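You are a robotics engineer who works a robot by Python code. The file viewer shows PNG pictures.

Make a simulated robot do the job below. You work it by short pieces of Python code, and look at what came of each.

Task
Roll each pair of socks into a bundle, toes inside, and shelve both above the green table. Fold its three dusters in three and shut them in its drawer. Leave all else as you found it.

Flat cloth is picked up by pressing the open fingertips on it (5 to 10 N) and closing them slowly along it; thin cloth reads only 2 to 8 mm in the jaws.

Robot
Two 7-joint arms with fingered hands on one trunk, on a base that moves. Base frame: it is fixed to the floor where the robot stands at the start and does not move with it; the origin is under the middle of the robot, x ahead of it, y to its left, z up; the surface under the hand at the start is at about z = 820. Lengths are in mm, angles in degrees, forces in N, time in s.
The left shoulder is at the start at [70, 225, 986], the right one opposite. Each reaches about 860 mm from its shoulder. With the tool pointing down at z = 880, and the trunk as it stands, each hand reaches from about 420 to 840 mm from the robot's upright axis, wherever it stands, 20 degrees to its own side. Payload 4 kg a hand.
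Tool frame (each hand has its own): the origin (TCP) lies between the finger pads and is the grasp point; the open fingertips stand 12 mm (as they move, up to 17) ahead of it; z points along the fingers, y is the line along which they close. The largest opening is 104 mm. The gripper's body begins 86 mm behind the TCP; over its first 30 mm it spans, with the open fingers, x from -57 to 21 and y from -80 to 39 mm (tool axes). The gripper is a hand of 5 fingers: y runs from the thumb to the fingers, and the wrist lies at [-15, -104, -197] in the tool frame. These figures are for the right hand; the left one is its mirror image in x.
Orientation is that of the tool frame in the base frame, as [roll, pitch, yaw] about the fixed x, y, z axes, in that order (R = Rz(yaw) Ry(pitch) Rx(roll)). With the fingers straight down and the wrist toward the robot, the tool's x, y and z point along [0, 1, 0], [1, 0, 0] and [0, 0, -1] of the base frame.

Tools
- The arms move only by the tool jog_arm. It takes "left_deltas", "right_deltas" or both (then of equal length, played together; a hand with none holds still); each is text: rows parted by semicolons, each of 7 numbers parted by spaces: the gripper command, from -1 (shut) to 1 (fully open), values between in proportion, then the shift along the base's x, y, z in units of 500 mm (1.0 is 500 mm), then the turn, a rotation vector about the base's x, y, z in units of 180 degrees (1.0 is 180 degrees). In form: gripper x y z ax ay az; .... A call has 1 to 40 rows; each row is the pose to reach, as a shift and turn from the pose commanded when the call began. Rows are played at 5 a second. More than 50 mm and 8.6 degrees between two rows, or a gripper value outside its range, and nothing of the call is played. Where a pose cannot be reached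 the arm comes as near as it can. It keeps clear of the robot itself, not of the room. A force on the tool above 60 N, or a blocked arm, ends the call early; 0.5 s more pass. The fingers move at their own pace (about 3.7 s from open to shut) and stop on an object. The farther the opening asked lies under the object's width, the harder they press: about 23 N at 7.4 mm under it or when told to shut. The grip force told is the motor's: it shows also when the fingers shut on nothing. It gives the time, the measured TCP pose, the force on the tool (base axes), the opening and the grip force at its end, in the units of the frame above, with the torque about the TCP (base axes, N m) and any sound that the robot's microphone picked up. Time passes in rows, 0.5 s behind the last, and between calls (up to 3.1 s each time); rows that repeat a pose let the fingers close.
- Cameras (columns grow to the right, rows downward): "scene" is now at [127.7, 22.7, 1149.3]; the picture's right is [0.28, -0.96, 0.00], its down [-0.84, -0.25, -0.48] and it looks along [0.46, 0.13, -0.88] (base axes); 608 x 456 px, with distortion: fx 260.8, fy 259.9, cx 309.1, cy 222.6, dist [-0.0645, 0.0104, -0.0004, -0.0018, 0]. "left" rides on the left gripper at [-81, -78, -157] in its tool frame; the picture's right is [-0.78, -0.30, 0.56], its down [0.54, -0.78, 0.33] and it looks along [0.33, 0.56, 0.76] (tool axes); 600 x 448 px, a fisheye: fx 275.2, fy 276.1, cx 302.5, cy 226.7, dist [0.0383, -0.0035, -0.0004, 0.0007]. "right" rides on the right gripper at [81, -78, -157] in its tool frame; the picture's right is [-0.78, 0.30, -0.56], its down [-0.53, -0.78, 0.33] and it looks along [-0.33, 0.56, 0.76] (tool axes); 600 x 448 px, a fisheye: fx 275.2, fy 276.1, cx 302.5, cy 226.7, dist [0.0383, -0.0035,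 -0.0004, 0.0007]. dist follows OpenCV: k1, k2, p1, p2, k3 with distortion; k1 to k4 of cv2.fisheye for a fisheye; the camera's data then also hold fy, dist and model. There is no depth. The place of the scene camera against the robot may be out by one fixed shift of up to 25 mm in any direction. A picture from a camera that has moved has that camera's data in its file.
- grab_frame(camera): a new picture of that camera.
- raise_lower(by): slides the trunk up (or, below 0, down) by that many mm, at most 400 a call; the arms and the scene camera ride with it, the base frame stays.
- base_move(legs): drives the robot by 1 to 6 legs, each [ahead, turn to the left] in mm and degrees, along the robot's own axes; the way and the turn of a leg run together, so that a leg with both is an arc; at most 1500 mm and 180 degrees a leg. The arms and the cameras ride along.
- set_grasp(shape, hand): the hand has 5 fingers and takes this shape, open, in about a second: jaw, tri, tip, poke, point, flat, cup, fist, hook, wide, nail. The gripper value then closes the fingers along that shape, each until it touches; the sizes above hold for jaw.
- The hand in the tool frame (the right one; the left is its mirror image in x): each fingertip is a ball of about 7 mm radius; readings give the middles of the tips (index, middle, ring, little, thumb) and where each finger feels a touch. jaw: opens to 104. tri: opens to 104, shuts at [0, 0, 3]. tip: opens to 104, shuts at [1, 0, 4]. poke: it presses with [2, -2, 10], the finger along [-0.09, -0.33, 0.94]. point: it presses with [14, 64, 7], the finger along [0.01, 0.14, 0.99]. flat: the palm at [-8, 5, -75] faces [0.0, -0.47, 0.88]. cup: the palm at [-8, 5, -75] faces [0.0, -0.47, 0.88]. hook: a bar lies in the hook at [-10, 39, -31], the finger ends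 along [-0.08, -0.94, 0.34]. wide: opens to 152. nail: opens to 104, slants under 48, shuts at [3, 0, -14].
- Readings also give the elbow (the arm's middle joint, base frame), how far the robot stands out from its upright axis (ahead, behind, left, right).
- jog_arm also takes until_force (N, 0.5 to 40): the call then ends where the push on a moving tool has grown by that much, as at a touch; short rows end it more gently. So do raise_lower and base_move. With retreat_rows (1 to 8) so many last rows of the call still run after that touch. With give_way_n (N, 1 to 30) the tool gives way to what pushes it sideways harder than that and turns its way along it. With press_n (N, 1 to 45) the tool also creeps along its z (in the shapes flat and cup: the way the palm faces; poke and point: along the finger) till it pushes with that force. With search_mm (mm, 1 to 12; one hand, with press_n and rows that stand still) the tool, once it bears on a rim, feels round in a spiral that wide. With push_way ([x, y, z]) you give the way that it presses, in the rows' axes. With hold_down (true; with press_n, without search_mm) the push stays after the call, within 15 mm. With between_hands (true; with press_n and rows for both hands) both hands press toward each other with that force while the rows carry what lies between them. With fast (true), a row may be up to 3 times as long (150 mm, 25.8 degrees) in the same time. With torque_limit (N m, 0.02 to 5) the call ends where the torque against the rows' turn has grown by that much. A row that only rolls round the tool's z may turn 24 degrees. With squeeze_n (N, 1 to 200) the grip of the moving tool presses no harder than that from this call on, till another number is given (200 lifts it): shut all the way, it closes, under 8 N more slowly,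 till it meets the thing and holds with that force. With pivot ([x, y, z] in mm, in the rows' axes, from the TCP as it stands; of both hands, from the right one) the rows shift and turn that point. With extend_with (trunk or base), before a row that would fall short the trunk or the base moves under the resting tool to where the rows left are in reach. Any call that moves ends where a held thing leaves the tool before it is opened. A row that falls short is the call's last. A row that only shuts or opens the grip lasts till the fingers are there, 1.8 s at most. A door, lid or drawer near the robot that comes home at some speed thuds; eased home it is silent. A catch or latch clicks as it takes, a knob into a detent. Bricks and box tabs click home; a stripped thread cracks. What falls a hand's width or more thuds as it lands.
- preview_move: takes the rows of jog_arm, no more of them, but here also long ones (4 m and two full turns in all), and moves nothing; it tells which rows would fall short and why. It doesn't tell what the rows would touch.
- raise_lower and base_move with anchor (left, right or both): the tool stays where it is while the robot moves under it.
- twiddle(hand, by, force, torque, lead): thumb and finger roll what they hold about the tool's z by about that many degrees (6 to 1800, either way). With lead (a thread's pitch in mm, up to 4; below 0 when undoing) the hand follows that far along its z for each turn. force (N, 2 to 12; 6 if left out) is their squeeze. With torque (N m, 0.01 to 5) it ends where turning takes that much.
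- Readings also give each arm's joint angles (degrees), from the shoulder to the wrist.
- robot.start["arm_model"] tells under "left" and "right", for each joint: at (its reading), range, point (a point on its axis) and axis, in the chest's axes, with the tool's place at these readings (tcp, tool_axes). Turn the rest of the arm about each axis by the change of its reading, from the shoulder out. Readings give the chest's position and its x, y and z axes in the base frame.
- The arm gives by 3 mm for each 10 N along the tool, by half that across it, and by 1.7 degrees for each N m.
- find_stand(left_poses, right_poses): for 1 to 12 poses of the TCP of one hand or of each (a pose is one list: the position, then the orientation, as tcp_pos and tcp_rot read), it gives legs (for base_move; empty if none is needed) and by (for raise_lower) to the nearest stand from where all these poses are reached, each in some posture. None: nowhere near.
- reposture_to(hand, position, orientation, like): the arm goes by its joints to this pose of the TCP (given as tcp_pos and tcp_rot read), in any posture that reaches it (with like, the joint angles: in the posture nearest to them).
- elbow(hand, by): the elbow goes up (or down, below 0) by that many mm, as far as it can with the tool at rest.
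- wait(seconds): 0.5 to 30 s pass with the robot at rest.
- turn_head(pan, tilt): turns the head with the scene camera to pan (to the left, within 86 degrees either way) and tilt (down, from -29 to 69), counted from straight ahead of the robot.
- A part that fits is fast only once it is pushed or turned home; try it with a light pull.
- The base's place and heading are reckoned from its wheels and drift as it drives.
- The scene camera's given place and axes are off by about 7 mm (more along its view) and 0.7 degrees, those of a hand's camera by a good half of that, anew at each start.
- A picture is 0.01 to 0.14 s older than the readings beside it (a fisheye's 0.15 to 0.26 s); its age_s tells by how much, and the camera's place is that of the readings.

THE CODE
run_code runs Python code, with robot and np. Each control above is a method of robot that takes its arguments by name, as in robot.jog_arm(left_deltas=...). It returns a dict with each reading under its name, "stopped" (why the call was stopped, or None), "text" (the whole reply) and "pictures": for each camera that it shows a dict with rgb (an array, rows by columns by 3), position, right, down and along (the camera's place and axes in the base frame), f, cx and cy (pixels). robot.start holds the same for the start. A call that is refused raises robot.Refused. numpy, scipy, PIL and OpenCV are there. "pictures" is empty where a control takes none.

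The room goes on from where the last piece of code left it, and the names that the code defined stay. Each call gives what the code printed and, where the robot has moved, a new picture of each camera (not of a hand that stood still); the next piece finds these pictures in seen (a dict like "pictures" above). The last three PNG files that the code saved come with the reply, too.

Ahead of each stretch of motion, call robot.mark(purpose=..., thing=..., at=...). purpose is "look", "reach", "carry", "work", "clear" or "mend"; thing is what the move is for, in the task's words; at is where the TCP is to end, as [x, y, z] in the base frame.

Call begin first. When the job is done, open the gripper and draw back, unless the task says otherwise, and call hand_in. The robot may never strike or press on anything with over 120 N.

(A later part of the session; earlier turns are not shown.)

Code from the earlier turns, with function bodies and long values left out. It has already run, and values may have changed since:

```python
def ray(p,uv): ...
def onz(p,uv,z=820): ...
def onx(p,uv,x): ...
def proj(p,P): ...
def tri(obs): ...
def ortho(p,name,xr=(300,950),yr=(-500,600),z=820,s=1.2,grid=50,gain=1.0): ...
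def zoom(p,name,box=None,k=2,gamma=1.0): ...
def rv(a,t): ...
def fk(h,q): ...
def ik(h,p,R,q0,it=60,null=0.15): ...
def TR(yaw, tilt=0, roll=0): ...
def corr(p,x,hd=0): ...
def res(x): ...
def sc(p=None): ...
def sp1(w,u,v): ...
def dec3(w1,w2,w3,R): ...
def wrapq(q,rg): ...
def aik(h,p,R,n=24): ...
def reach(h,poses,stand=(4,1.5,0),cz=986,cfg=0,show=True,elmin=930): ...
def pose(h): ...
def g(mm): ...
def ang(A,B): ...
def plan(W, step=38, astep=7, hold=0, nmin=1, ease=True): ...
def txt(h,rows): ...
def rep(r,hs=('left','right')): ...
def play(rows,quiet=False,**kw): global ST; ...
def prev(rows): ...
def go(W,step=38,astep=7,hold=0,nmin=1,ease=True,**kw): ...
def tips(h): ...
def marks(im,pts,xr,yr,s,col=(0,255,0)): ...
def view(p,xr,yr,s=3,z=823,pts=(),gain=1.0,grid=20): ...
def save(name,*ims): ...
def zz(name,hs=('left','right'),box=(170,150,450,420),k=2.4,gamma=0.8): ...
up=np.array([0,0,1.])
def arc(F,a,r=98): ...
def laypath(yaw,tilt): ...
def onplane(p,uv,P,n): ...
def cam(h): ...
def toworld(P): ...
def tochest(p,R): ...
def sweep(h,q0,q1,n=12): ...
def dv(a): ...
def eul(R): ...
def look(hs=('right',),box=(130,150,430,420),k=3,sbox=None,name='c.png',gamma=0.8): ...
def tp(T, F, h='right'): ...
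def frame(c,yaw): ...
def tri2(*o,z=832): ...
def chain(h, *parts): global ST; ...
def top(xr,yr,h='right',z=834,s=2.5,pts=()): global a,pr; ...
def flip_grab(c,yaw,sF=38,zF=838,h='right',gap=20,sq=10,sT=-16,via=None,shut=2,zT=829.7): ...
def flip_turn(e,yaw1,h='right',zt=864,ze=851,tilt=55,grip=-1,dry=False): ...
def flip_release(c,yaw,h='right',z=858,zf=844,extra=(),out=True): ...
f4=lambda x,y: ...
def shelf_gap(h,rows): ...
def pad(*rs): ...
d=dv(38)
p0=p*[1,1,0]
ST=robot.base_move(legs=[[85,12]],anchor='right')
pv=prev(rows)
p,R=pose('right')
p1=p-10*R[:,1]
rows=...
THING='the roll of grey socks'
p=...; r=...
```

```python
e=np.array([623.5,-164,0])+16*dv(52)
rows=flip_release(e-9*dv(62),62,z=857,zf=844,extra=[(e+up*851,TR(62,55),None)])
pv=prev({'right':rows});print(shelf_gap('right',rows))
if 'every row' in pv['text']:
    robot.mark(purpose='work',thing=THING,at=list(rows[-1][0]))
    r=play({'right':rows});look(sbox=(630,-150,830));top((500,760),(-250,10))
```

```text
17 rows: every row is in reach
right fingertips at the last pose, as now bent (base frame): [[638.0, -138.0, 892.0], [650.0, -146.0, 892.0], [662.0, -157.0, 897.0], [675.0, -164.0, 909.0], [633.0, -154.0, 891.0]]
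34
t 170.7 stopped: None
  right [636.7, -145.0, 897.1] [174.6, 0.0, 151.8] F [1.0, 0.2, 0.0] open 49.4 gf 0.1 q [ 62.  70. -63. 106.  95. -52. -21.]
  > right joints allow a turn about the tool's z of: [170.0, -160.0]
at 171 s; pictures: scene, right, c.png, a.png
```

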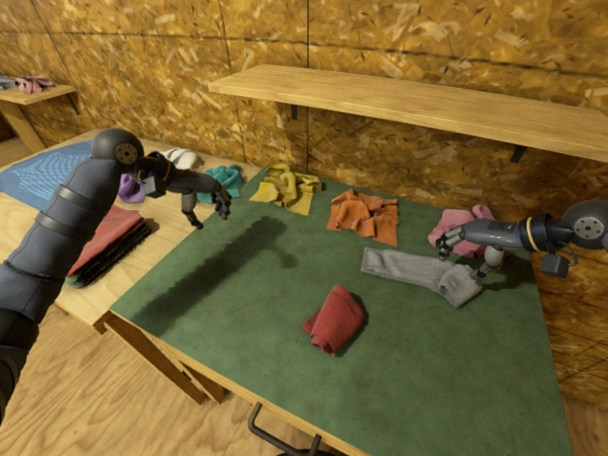

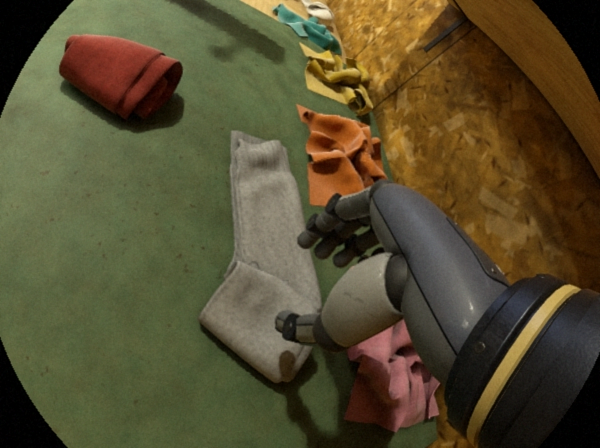

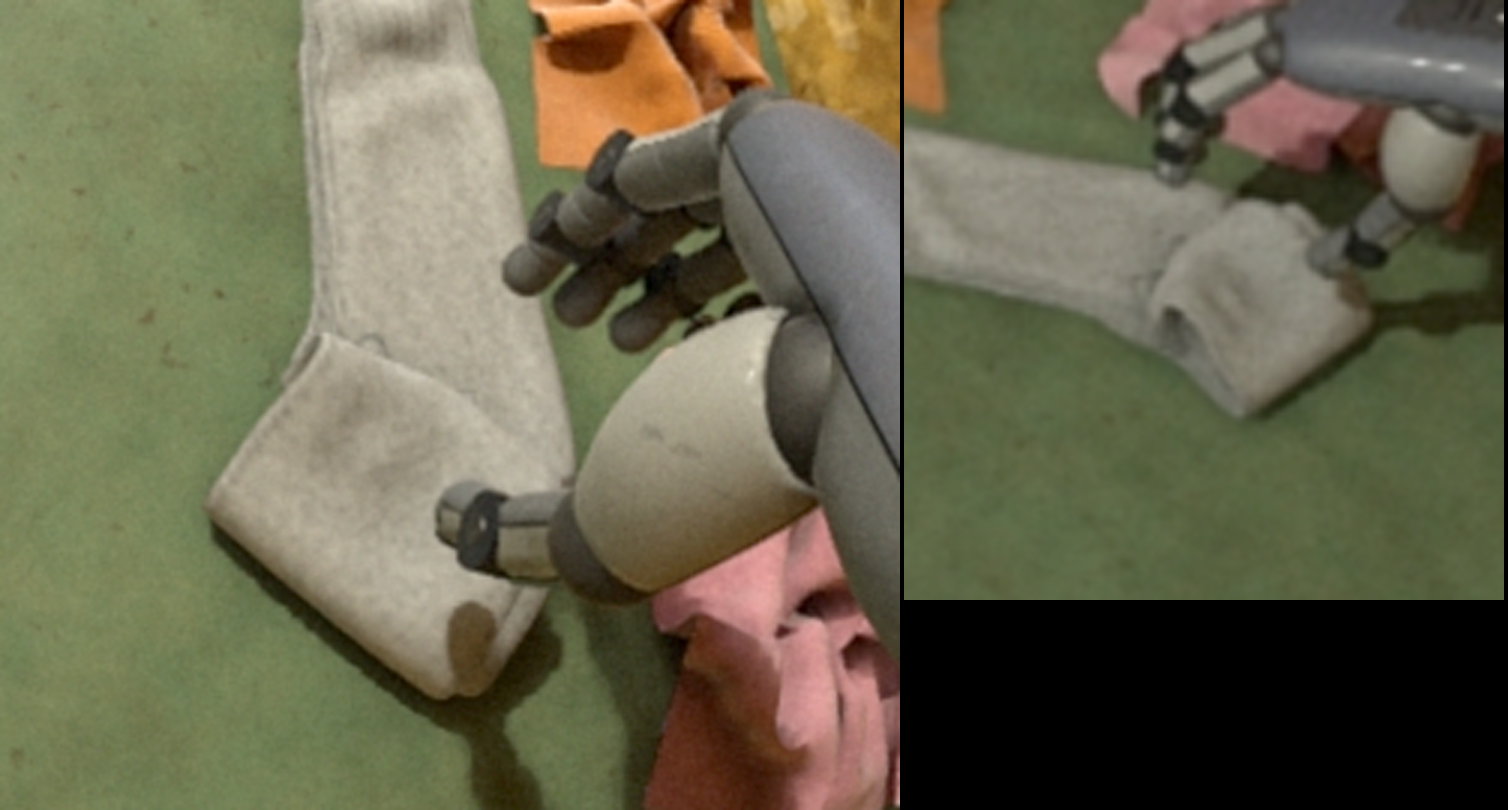

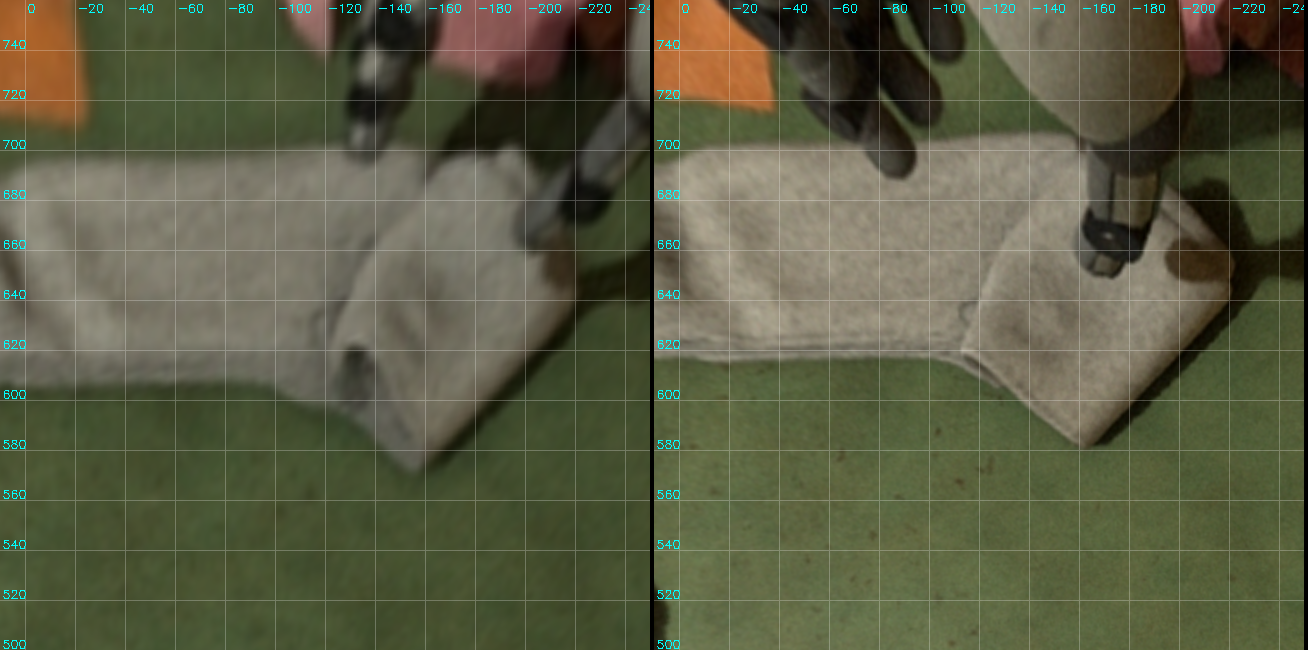

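```python
r=flip_grab((614,-190),50,sF=43,zF=838,gap=21,shut=0,sq=12,sT=-16)
if not r['stopped']:
    r=flip_turn((652,-106),84,zt=866,ze=851)
    print(tips('right'));look(sbox=pose('right')[0]);top((520,780),(-220,60))
```

```text
t 174.6 stopped: None
  right [634.1, -166.2, 837.1] [159.4, -0.2, 140.0] F [-1.9, -1.6, 5.9] open 17.5 gf 12.1 q [ 46.  79. -66. 110.  94. -18. -21.]
  > right joints allow a turn about the tool's z of: [0.0, 0.0]
14 rows: every row is in reach
right fingertips at the last pose, as now bent (base frame): [[647.0, -100.0, 835.0], [663.0, -101.0, 835.0], [680.0, -103.0, 838.0], [696.0, -93.0, 845.0], [651.0, -110.0, 854.0]]
t 177.9 stopped: None
  right [652.4, -106.1, 848.8] [-124.7, -0.2, 174.0] F [-1.3, -2.0, 3.3] open 5.3 gf 11.6 q [  80.   27.  -88.   73.   75. -102.  -26.]
  > right joints allow a turn about the tool's z of: [130.0, -50.0]
[[ 647.8 -103.1  837.5]
 [ 663.7 -105.3  840.1]
 [ 680.2 -106.2  844.2]
 [ 696.2  -96.7  849.9]
 [ 650.  -113.6  855. ]]
at 178 s; pictures: scene, right, c.png, a.png
```

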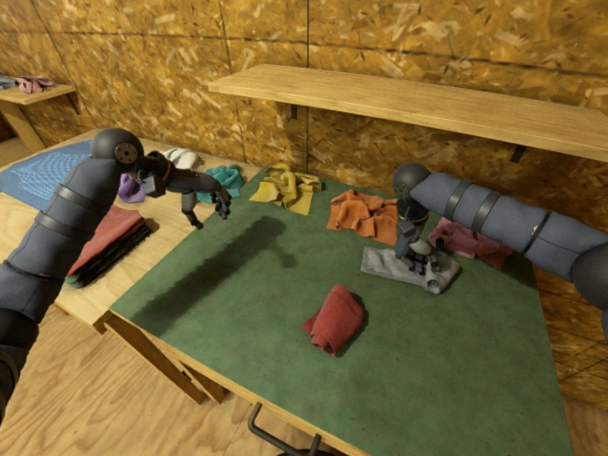

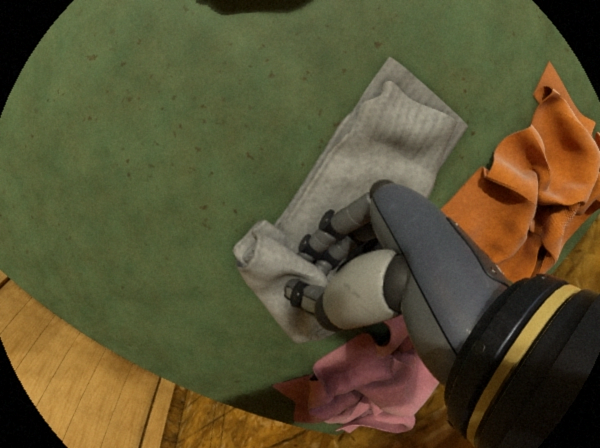

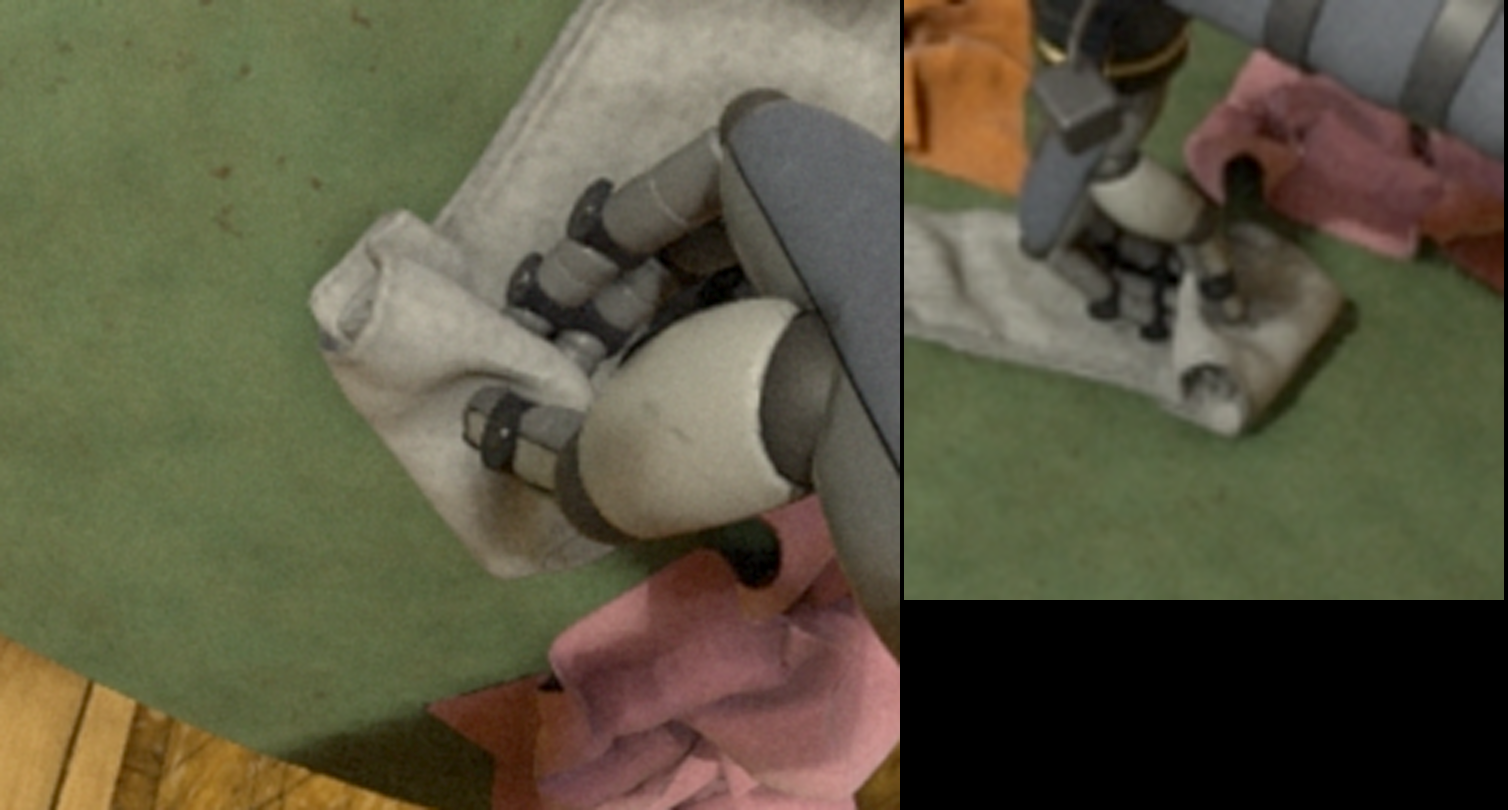

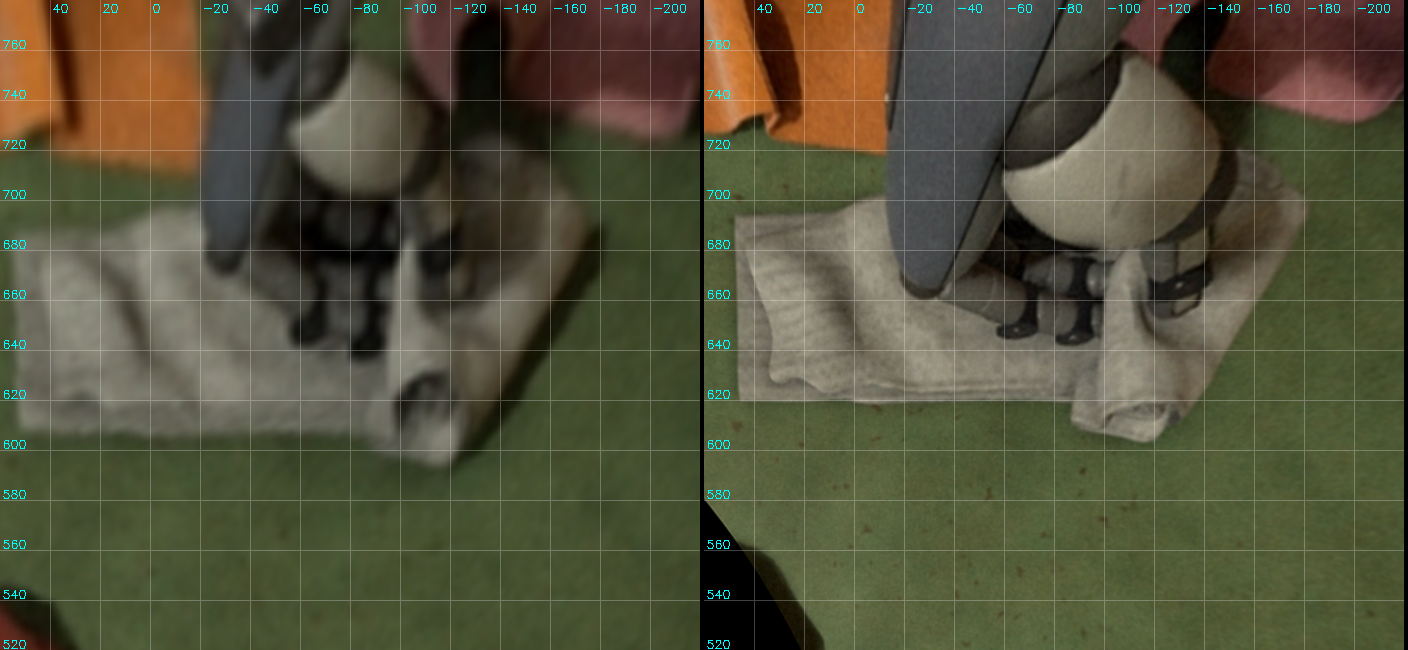

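```python
e=np.array([655,-92,0.])
rows=flip_release(e-9*dv(86),86,z=858,zf=844,extra=[(e+up*852,TR(86,55),None)])
pv=prev({'right':rows});print(shelf_gap('right',rows))
if 'every row' in pv['text']:
    robot.mark(purpose='work',thing=THING,at=list(rows[-1][0]))
    r=play({'right':rows});look(sbox=(655,-90,830));top((520,780),(-200,80))
```

```text
17 rows: every row is in reach
right fingertips at the last pose, as now bent (base frame): [[651.0, -72.0, 895.0], [667.0, -75.0, 896.0], [683.0, -80.0, 899.0], [698.0, -81.0, 911.0], [653.0, -92.0, 894.0]]
20
t 181.8 stopped: None
  right [655.1, -83.5, 898.4] [174.9, -0.1, 176.0] F [-1.5, 0.1, -1.5] open 50.2 gf 0.0 q [ 65.  54. -61.  90. 105. -68. -46.]
  > right joints allow a turn about the tool's z of: [200.0, -130.0]
at 182 s; pictures: scene, right, c.png, a.png
```

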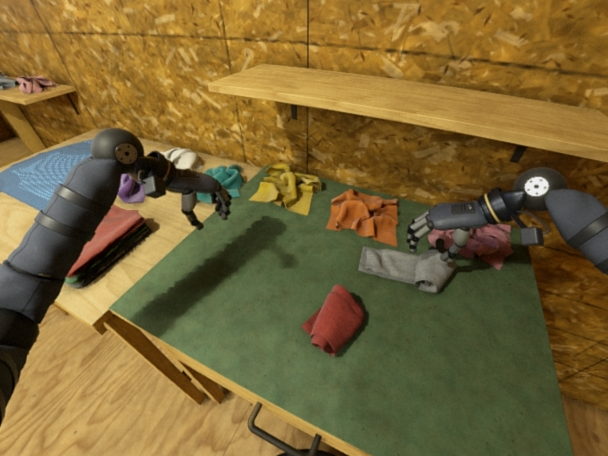

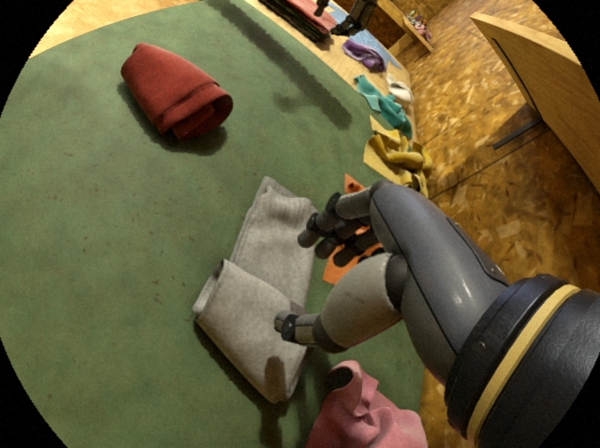

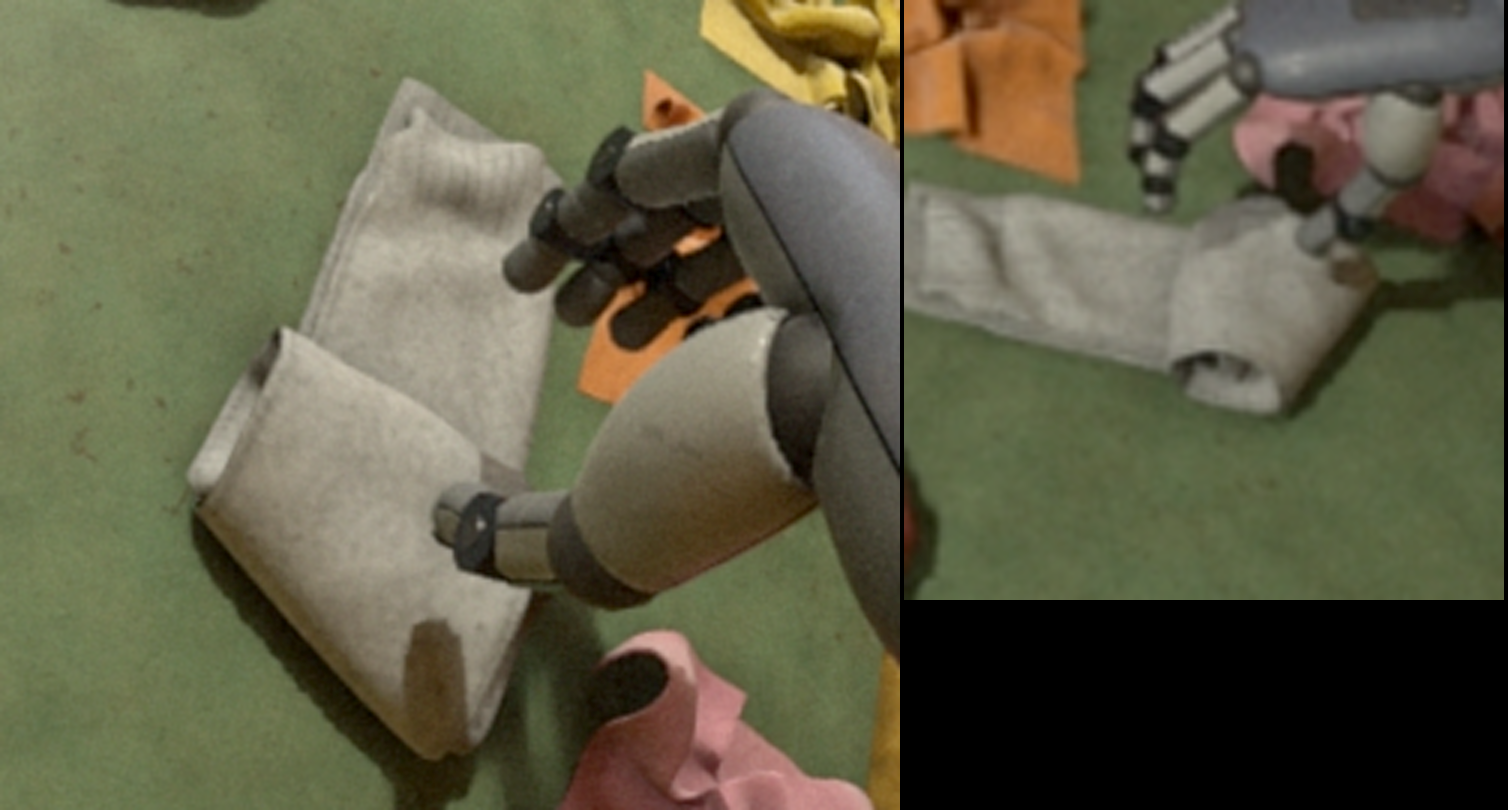

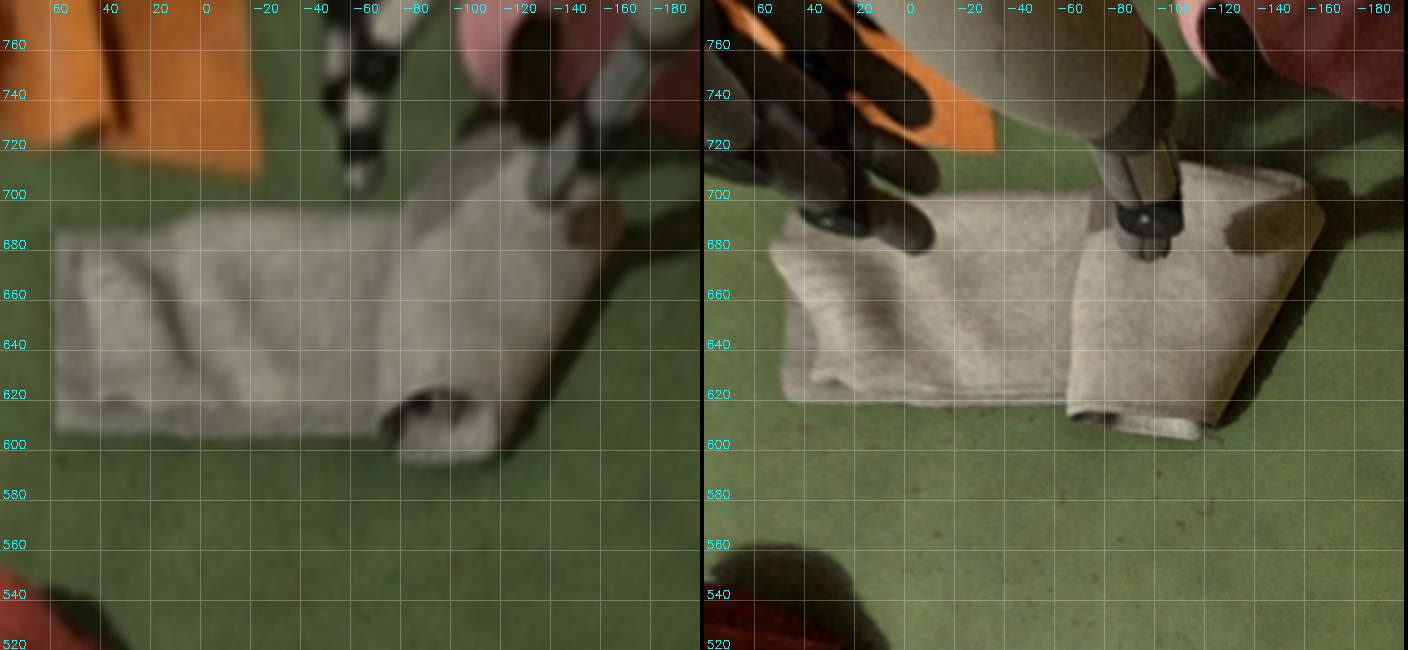

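```python
r=flip_grab((648,-144),68,sF=45,zF=840,gap=23,shut=0,sq=12,sT=-17)
if not r['stopped']:
    r=flip_turn((657,-42),88,zt=869,ze=853)
    print(tips('right'));look(sbox=pose('right')[0]);top((520,780),(-180,100))
```

```text
t 186.0 stopped: None
  right [660.3, -114.3, 840.8] [156.5, 0.2, 157.9] F [-0.9, -2.0, 9.6] open 7.6 gf 9.3 q [ 43.  65. -54.  96. 118. -37. -56.]
  > right_touch: [-, -, -, -, [2.9, -23.7, 13.0]]
  > right joints allow a turn about the tool's z of: [10.0, -140.0]
14 rows: every row is in reach
right fingertips at the last pose, as now bent (base frame): [[651.0, -39.0, 835.0], [668.0, -39.0, 836.0], [685.0, -40.0, 842.0], [700.0, -30.0, 850.0], [656.0, -52.0, 857.0]]
t 189.9 stopped: None
  right [656.3, -42.3, 848.6] [-124.6, -0.1, 177.4] F [0.2, -2.8, 2.9] open 5.3 gf 11.9 q [  81.   16.  -89.   65.   75. -101.  -27.]
  > right joints allow a turn about the tool's z of: [130.0, -40.0]
[[650.3 -39.4 837.1]
 [666.9 -41.5 838.6]
 [684.  -41.7 844. ]
 [699.6 -29.7 850.8]
 [655.5 -52.  857.9]]
at 190 s; pictures: scene, right, c.png, a.png
```

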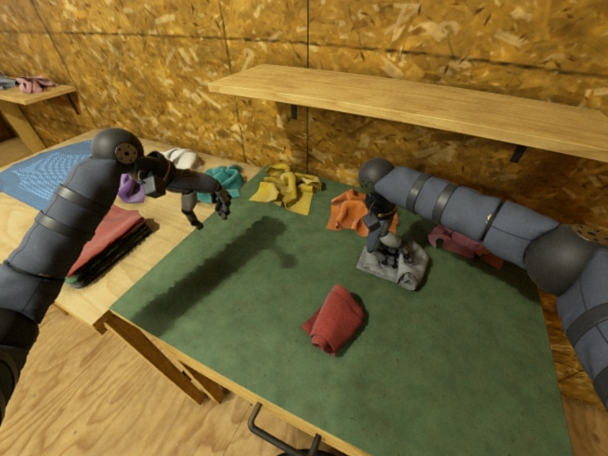

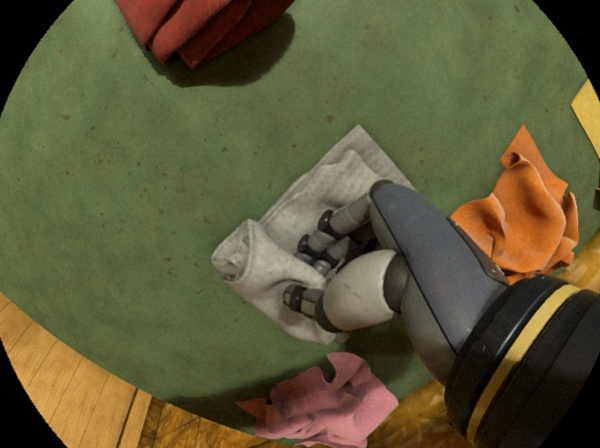

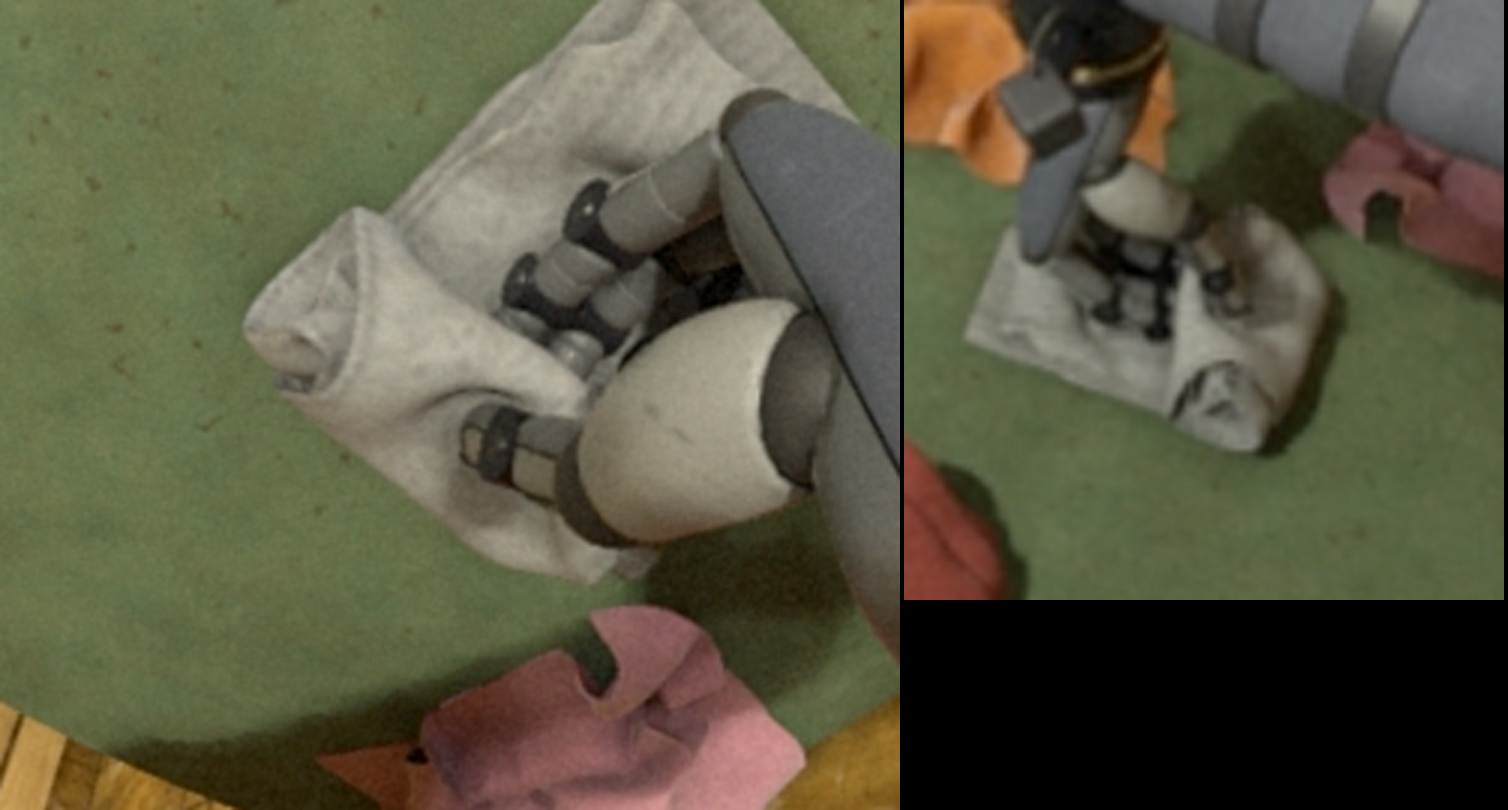

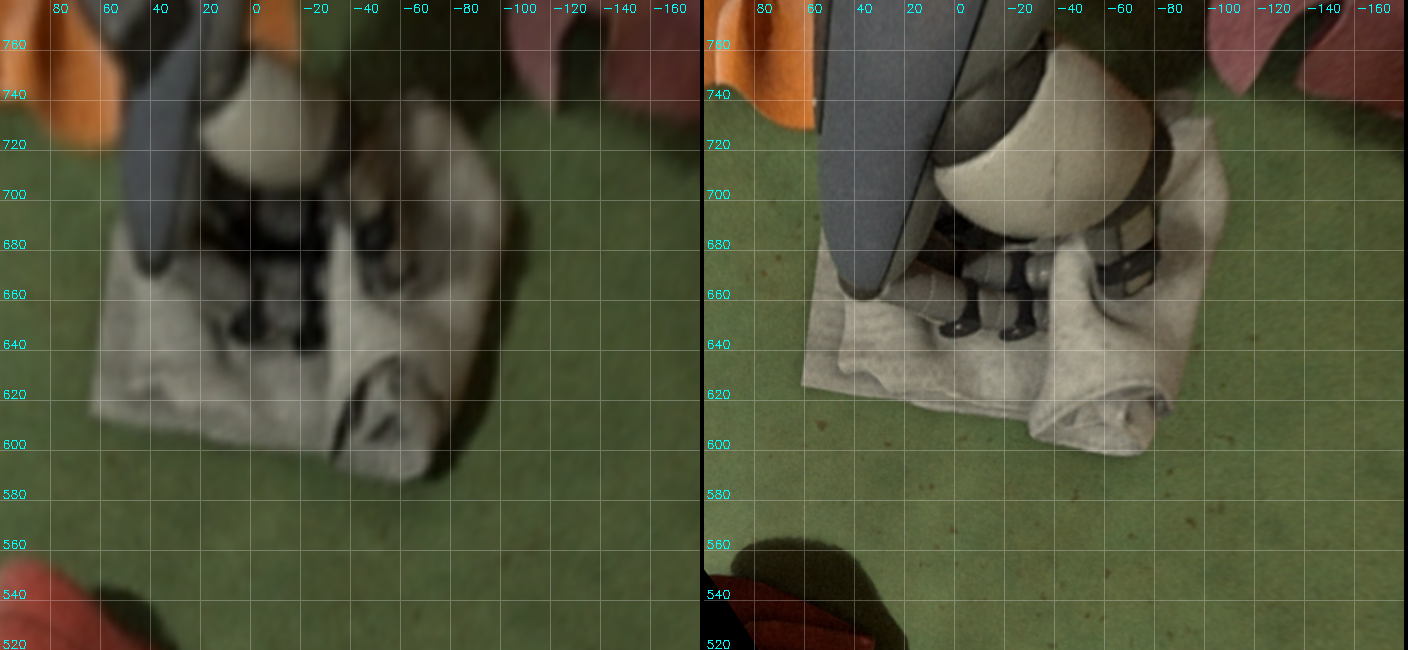

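```python
e=np.array([655,-34,0.]);S=frame(e-9*dv(87),87)
w=[tp(S(4,859),S(22,844)),tp(S(7,856),S(37,848)),tp(S(8,854),S(52,854))]
rows=chain('right',([(e+up*852,TR(87,55),None)],dict(step=10,ease=False)),(w,dict(step=4.5,astep=6,ease=False)),([tp(S(4,874),S(56,877)),tp(S(-25,886),S(38,893))],dict(step=18)))
pv=prev({'right':rows});print(shelf_gap('right',rows))
if 'every row' in pv['text']:
    robot.mark(purpose='work',thing=THING,at=list(rows[-1][0]))
    r=play({'right':rows});look(sbox=(655,-30,830));top((520,780),(-160,120))
```

```text
16 rows: every row is in reach
right fingertips at the last pose, as now bent (base frame): [[650.0, -25.0, 889.0], [667.0, -28.0, 889.0], [683.0, -33.0, 892.0], [698.0, -34.0, 906.0], [654.0, -49.0, 888.0]]
29
t 193.7 stopped: None
  right [654.8, -36.7, 892.4] [173.4, 0.3, 177.3] F [-0.5, 1.2, -0.8] open 47.9 gf 0.1 q [ 63.  47. -59.  89. 100. -67. -44.]
  > right joints allow a turn about the tool's z of: [200.0, -130.0]
at 194 s; pictures: scene, right, c.png, a.png
```

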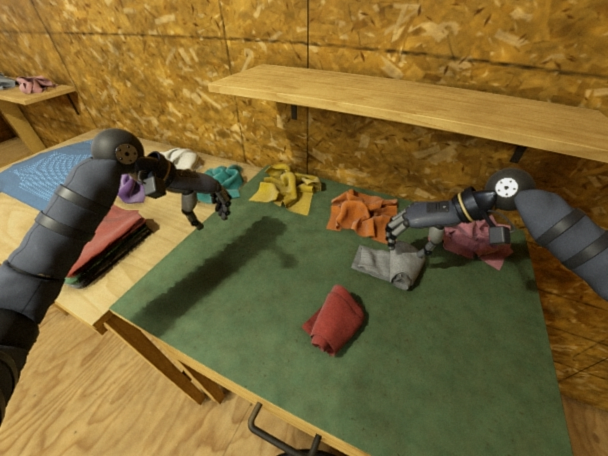

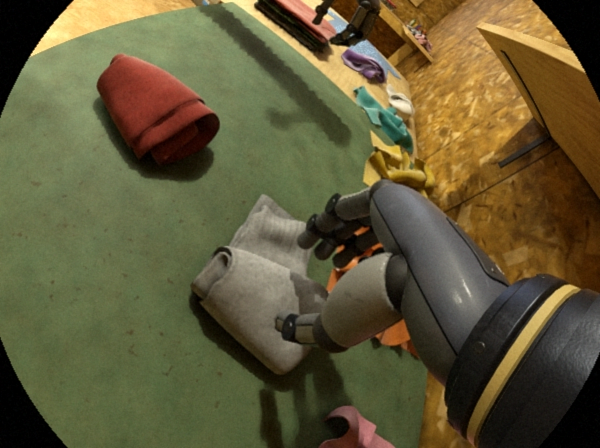

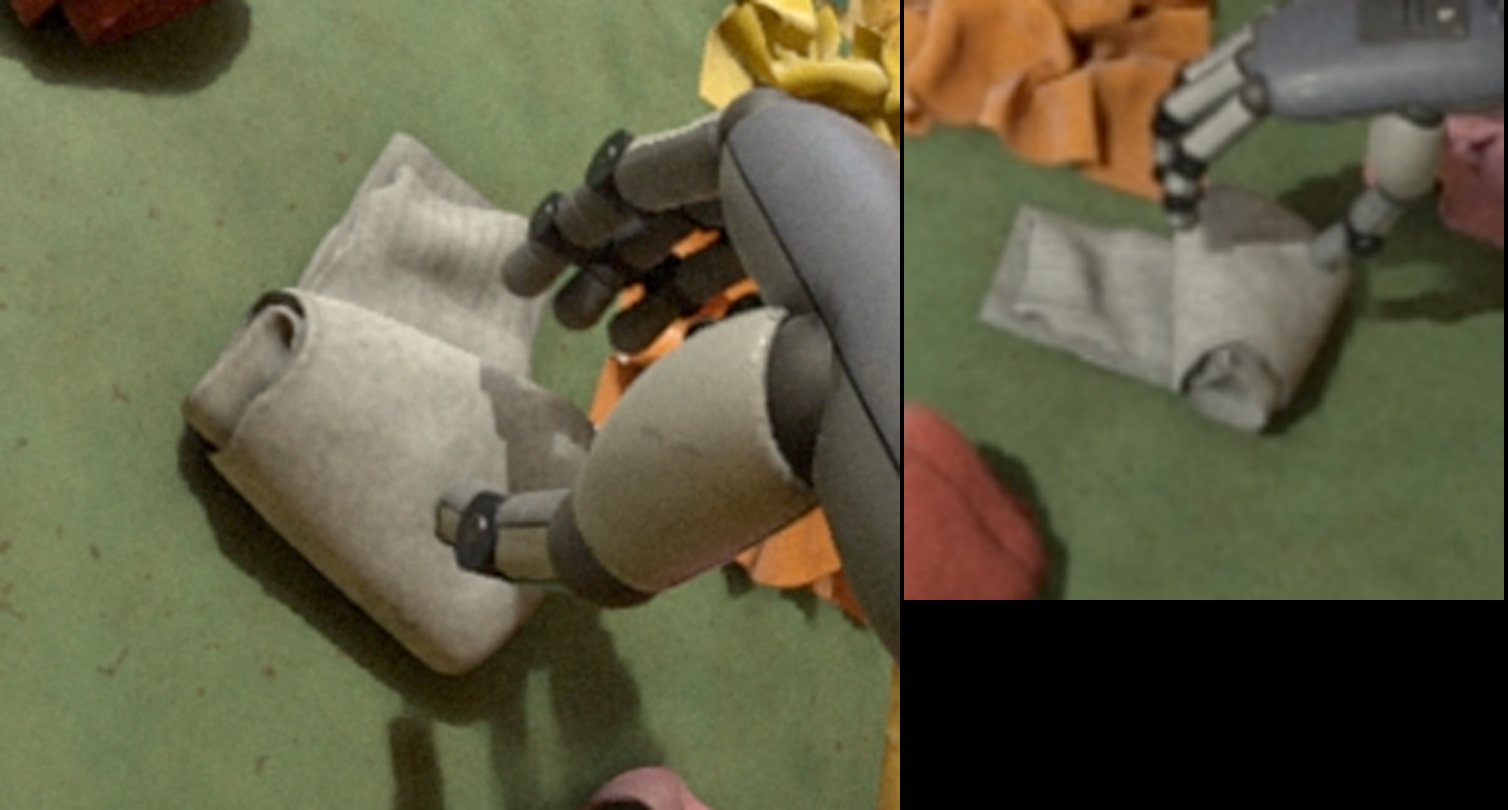

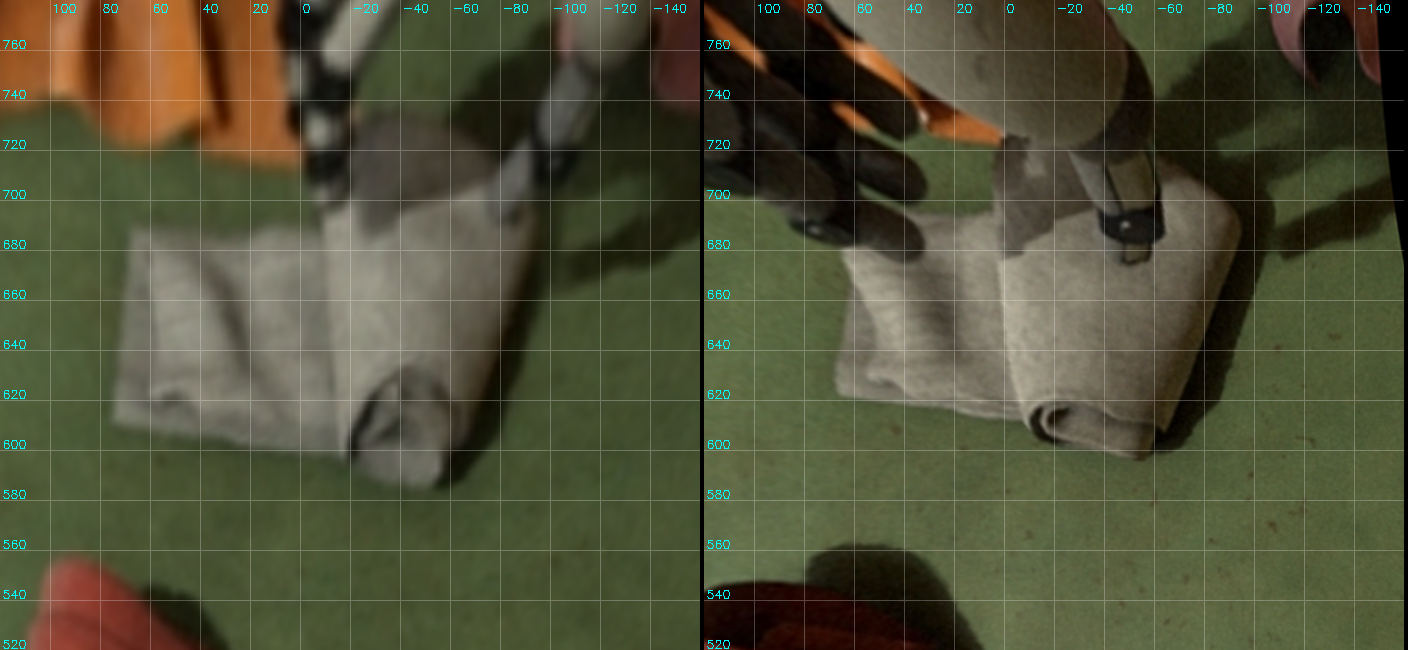

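```python
r=flip_grab((647,-79),75,sF=46,zF=842,gap=25,shut=0,sq=12,sT=-17,zT=830.2)
if not r['stopped']:
    r=flip_turn((649,27),84,zt=871,ze=855)
    if r: print(tips('right'));look(sbox=pose('right')[0]);top((520,780),(-120,160))
```

```text
t 197.8 stopped: None
  right [656.0, -48.2, 839.6] [155.4, -0.1, 164.7] F [0.2, -2.4, 6.3] open 22.4 gf 12.3 q [ 44.  54. -51.  93. 110. -42. -54.]
  > right joints allow a turn about the tool's z of: [20.0, -140.0]
14 rows: every row is in reach
right fingertips at the last pose, as now bent (base frame): [[643.0, 35.0, 835.0], [660.0, 33.0, 835.0], [676.0, 32.0, 839.0], [693.0, 41.0, 846.0], [647.0, 21.0, 859.0]]
t 201.7 stopped: None
  right [648.4, 27.4, 852.1] [-124.6, -0.2, 174.0] F [-0.8, -3.4, 4.0] open 10.3 gf 11.9 q [  82.    4.  -90.   51.   77. -102.  -25.]
  > right joints allow a turn about the tool's z of: [120.0, -20.0]
[[642.3  32.1 838.9]
 [659.9  30.  840.7]
 [676.2  30.  844.9]
 [692.   38.3 849.8]
 [646.1  18.7 860.6]]
at 205 s; pictures: scene, right, c.png, a.png
```

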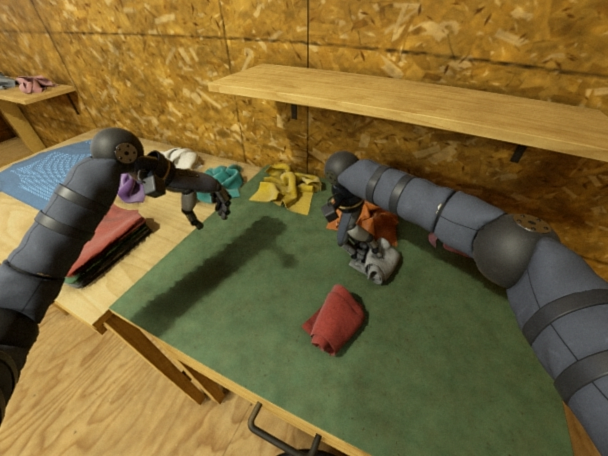

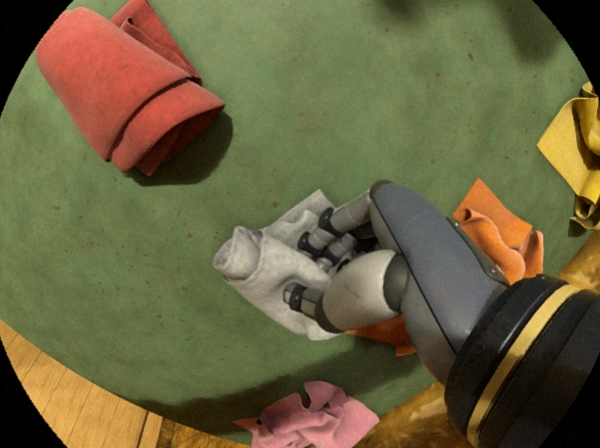

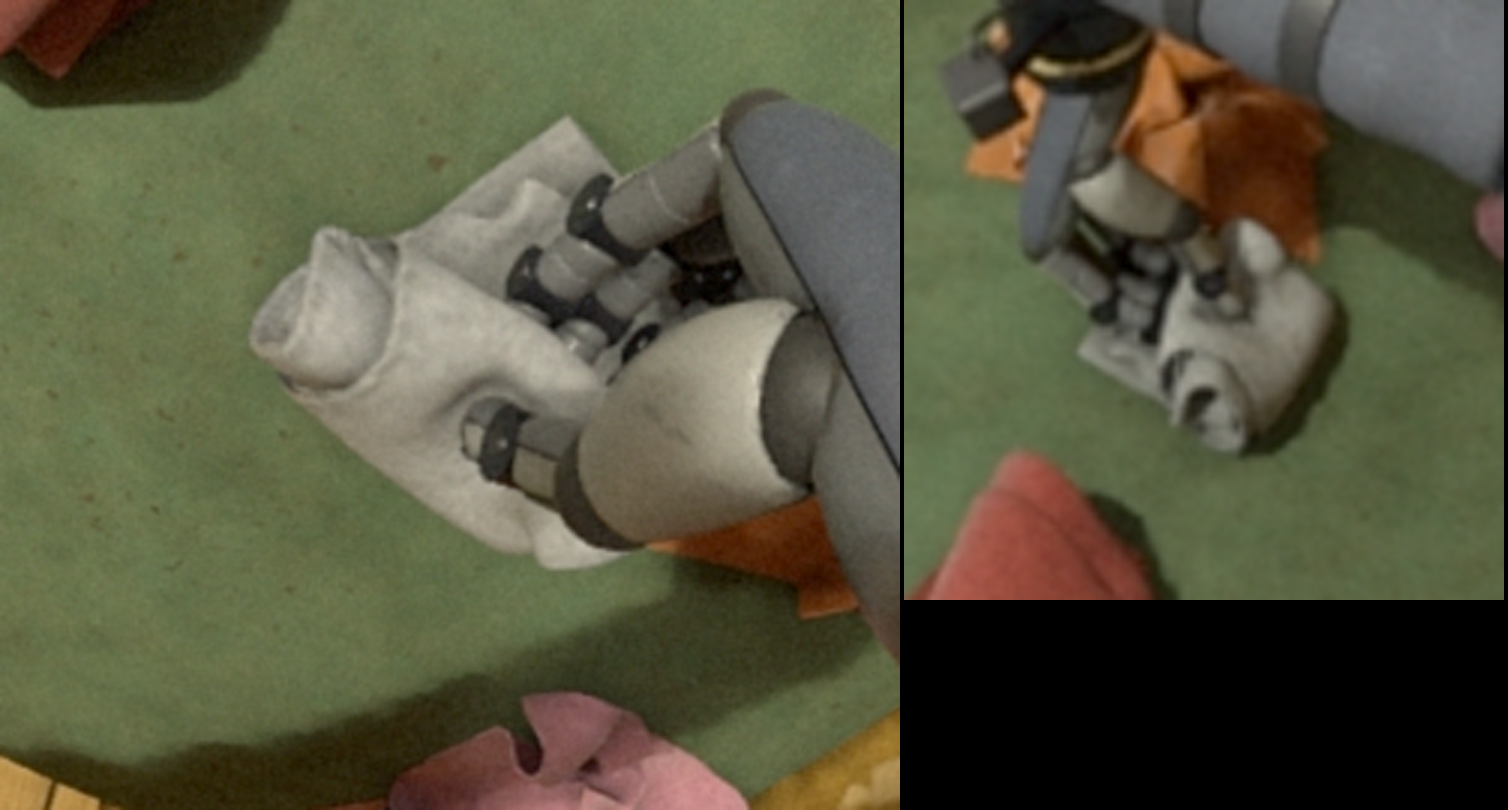

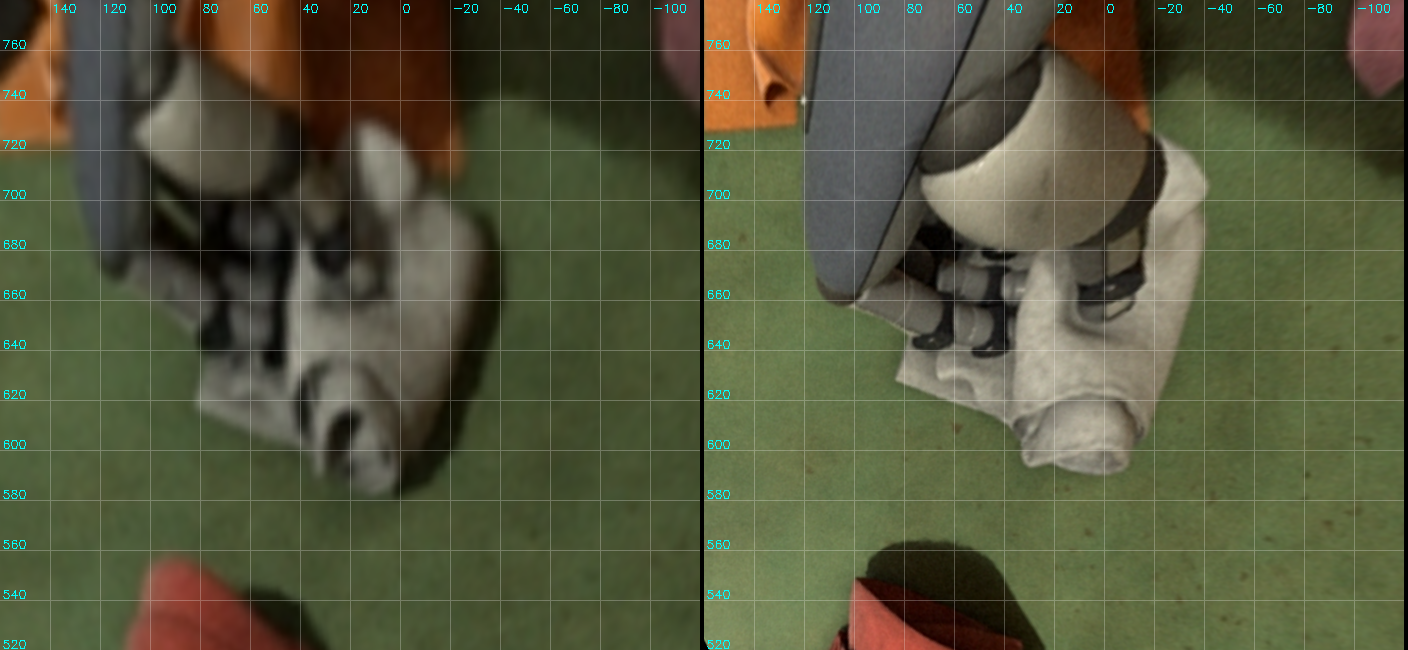

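```python
e=np.array([654,50,0.]);S=frame(e-10*dv(74),74)
w=[tp(S(4,865),S(25,847)),tp(S(9,862),S(42,851)),tp(S(12,858),S(58,857))]
rows=chain('right',([(e-10*dv(76)+up*859,TR(78,55),None),(e+up*858,TR(74,54),None)],dict(step=8,ease=False)),(w,dict(step=4.5,astep=6,ease=False)),([tp(S(8,880),S(62,883)),tp(S(-35,896),S(50,900))],dict(step=18)))
pv=prev({'right':rows});print(shelf_gap('right',rows))
if 'every row' in pv['text']:
    robot.mark(purpose='work',thing=THING,at=list(rows[-1][0]))
    r=play({'right':rows});look(('right','left'),sbox=(655,50,830),k=2);top((400,760),(-80,200),s=2.2)
```

```text
18 rows: every row is in reach
right fingertips at the last pose, as now bent (base frame): [[650.0, 62.0, 898.0], [667.0, 56.0, 899.0], [682.0, 47.0, 901.0], [696.0, 43.0, 913.0], [649.0, 36.0, 897.0]]
34
t 213.1 stopped: None
  right [653.8, 46.9, 900.8] [177.2, -0.1, 163.8] F [0.2, 0.9, -0.4] open 71.4 gf 0.0 q [ 69.  38. -65.  92.  83. -63. -14.]
  > right joints allow a turn about the tool's z of: [190.0, -140.0]
at 214 s; pictures: scene, right, c.png, a.png
```

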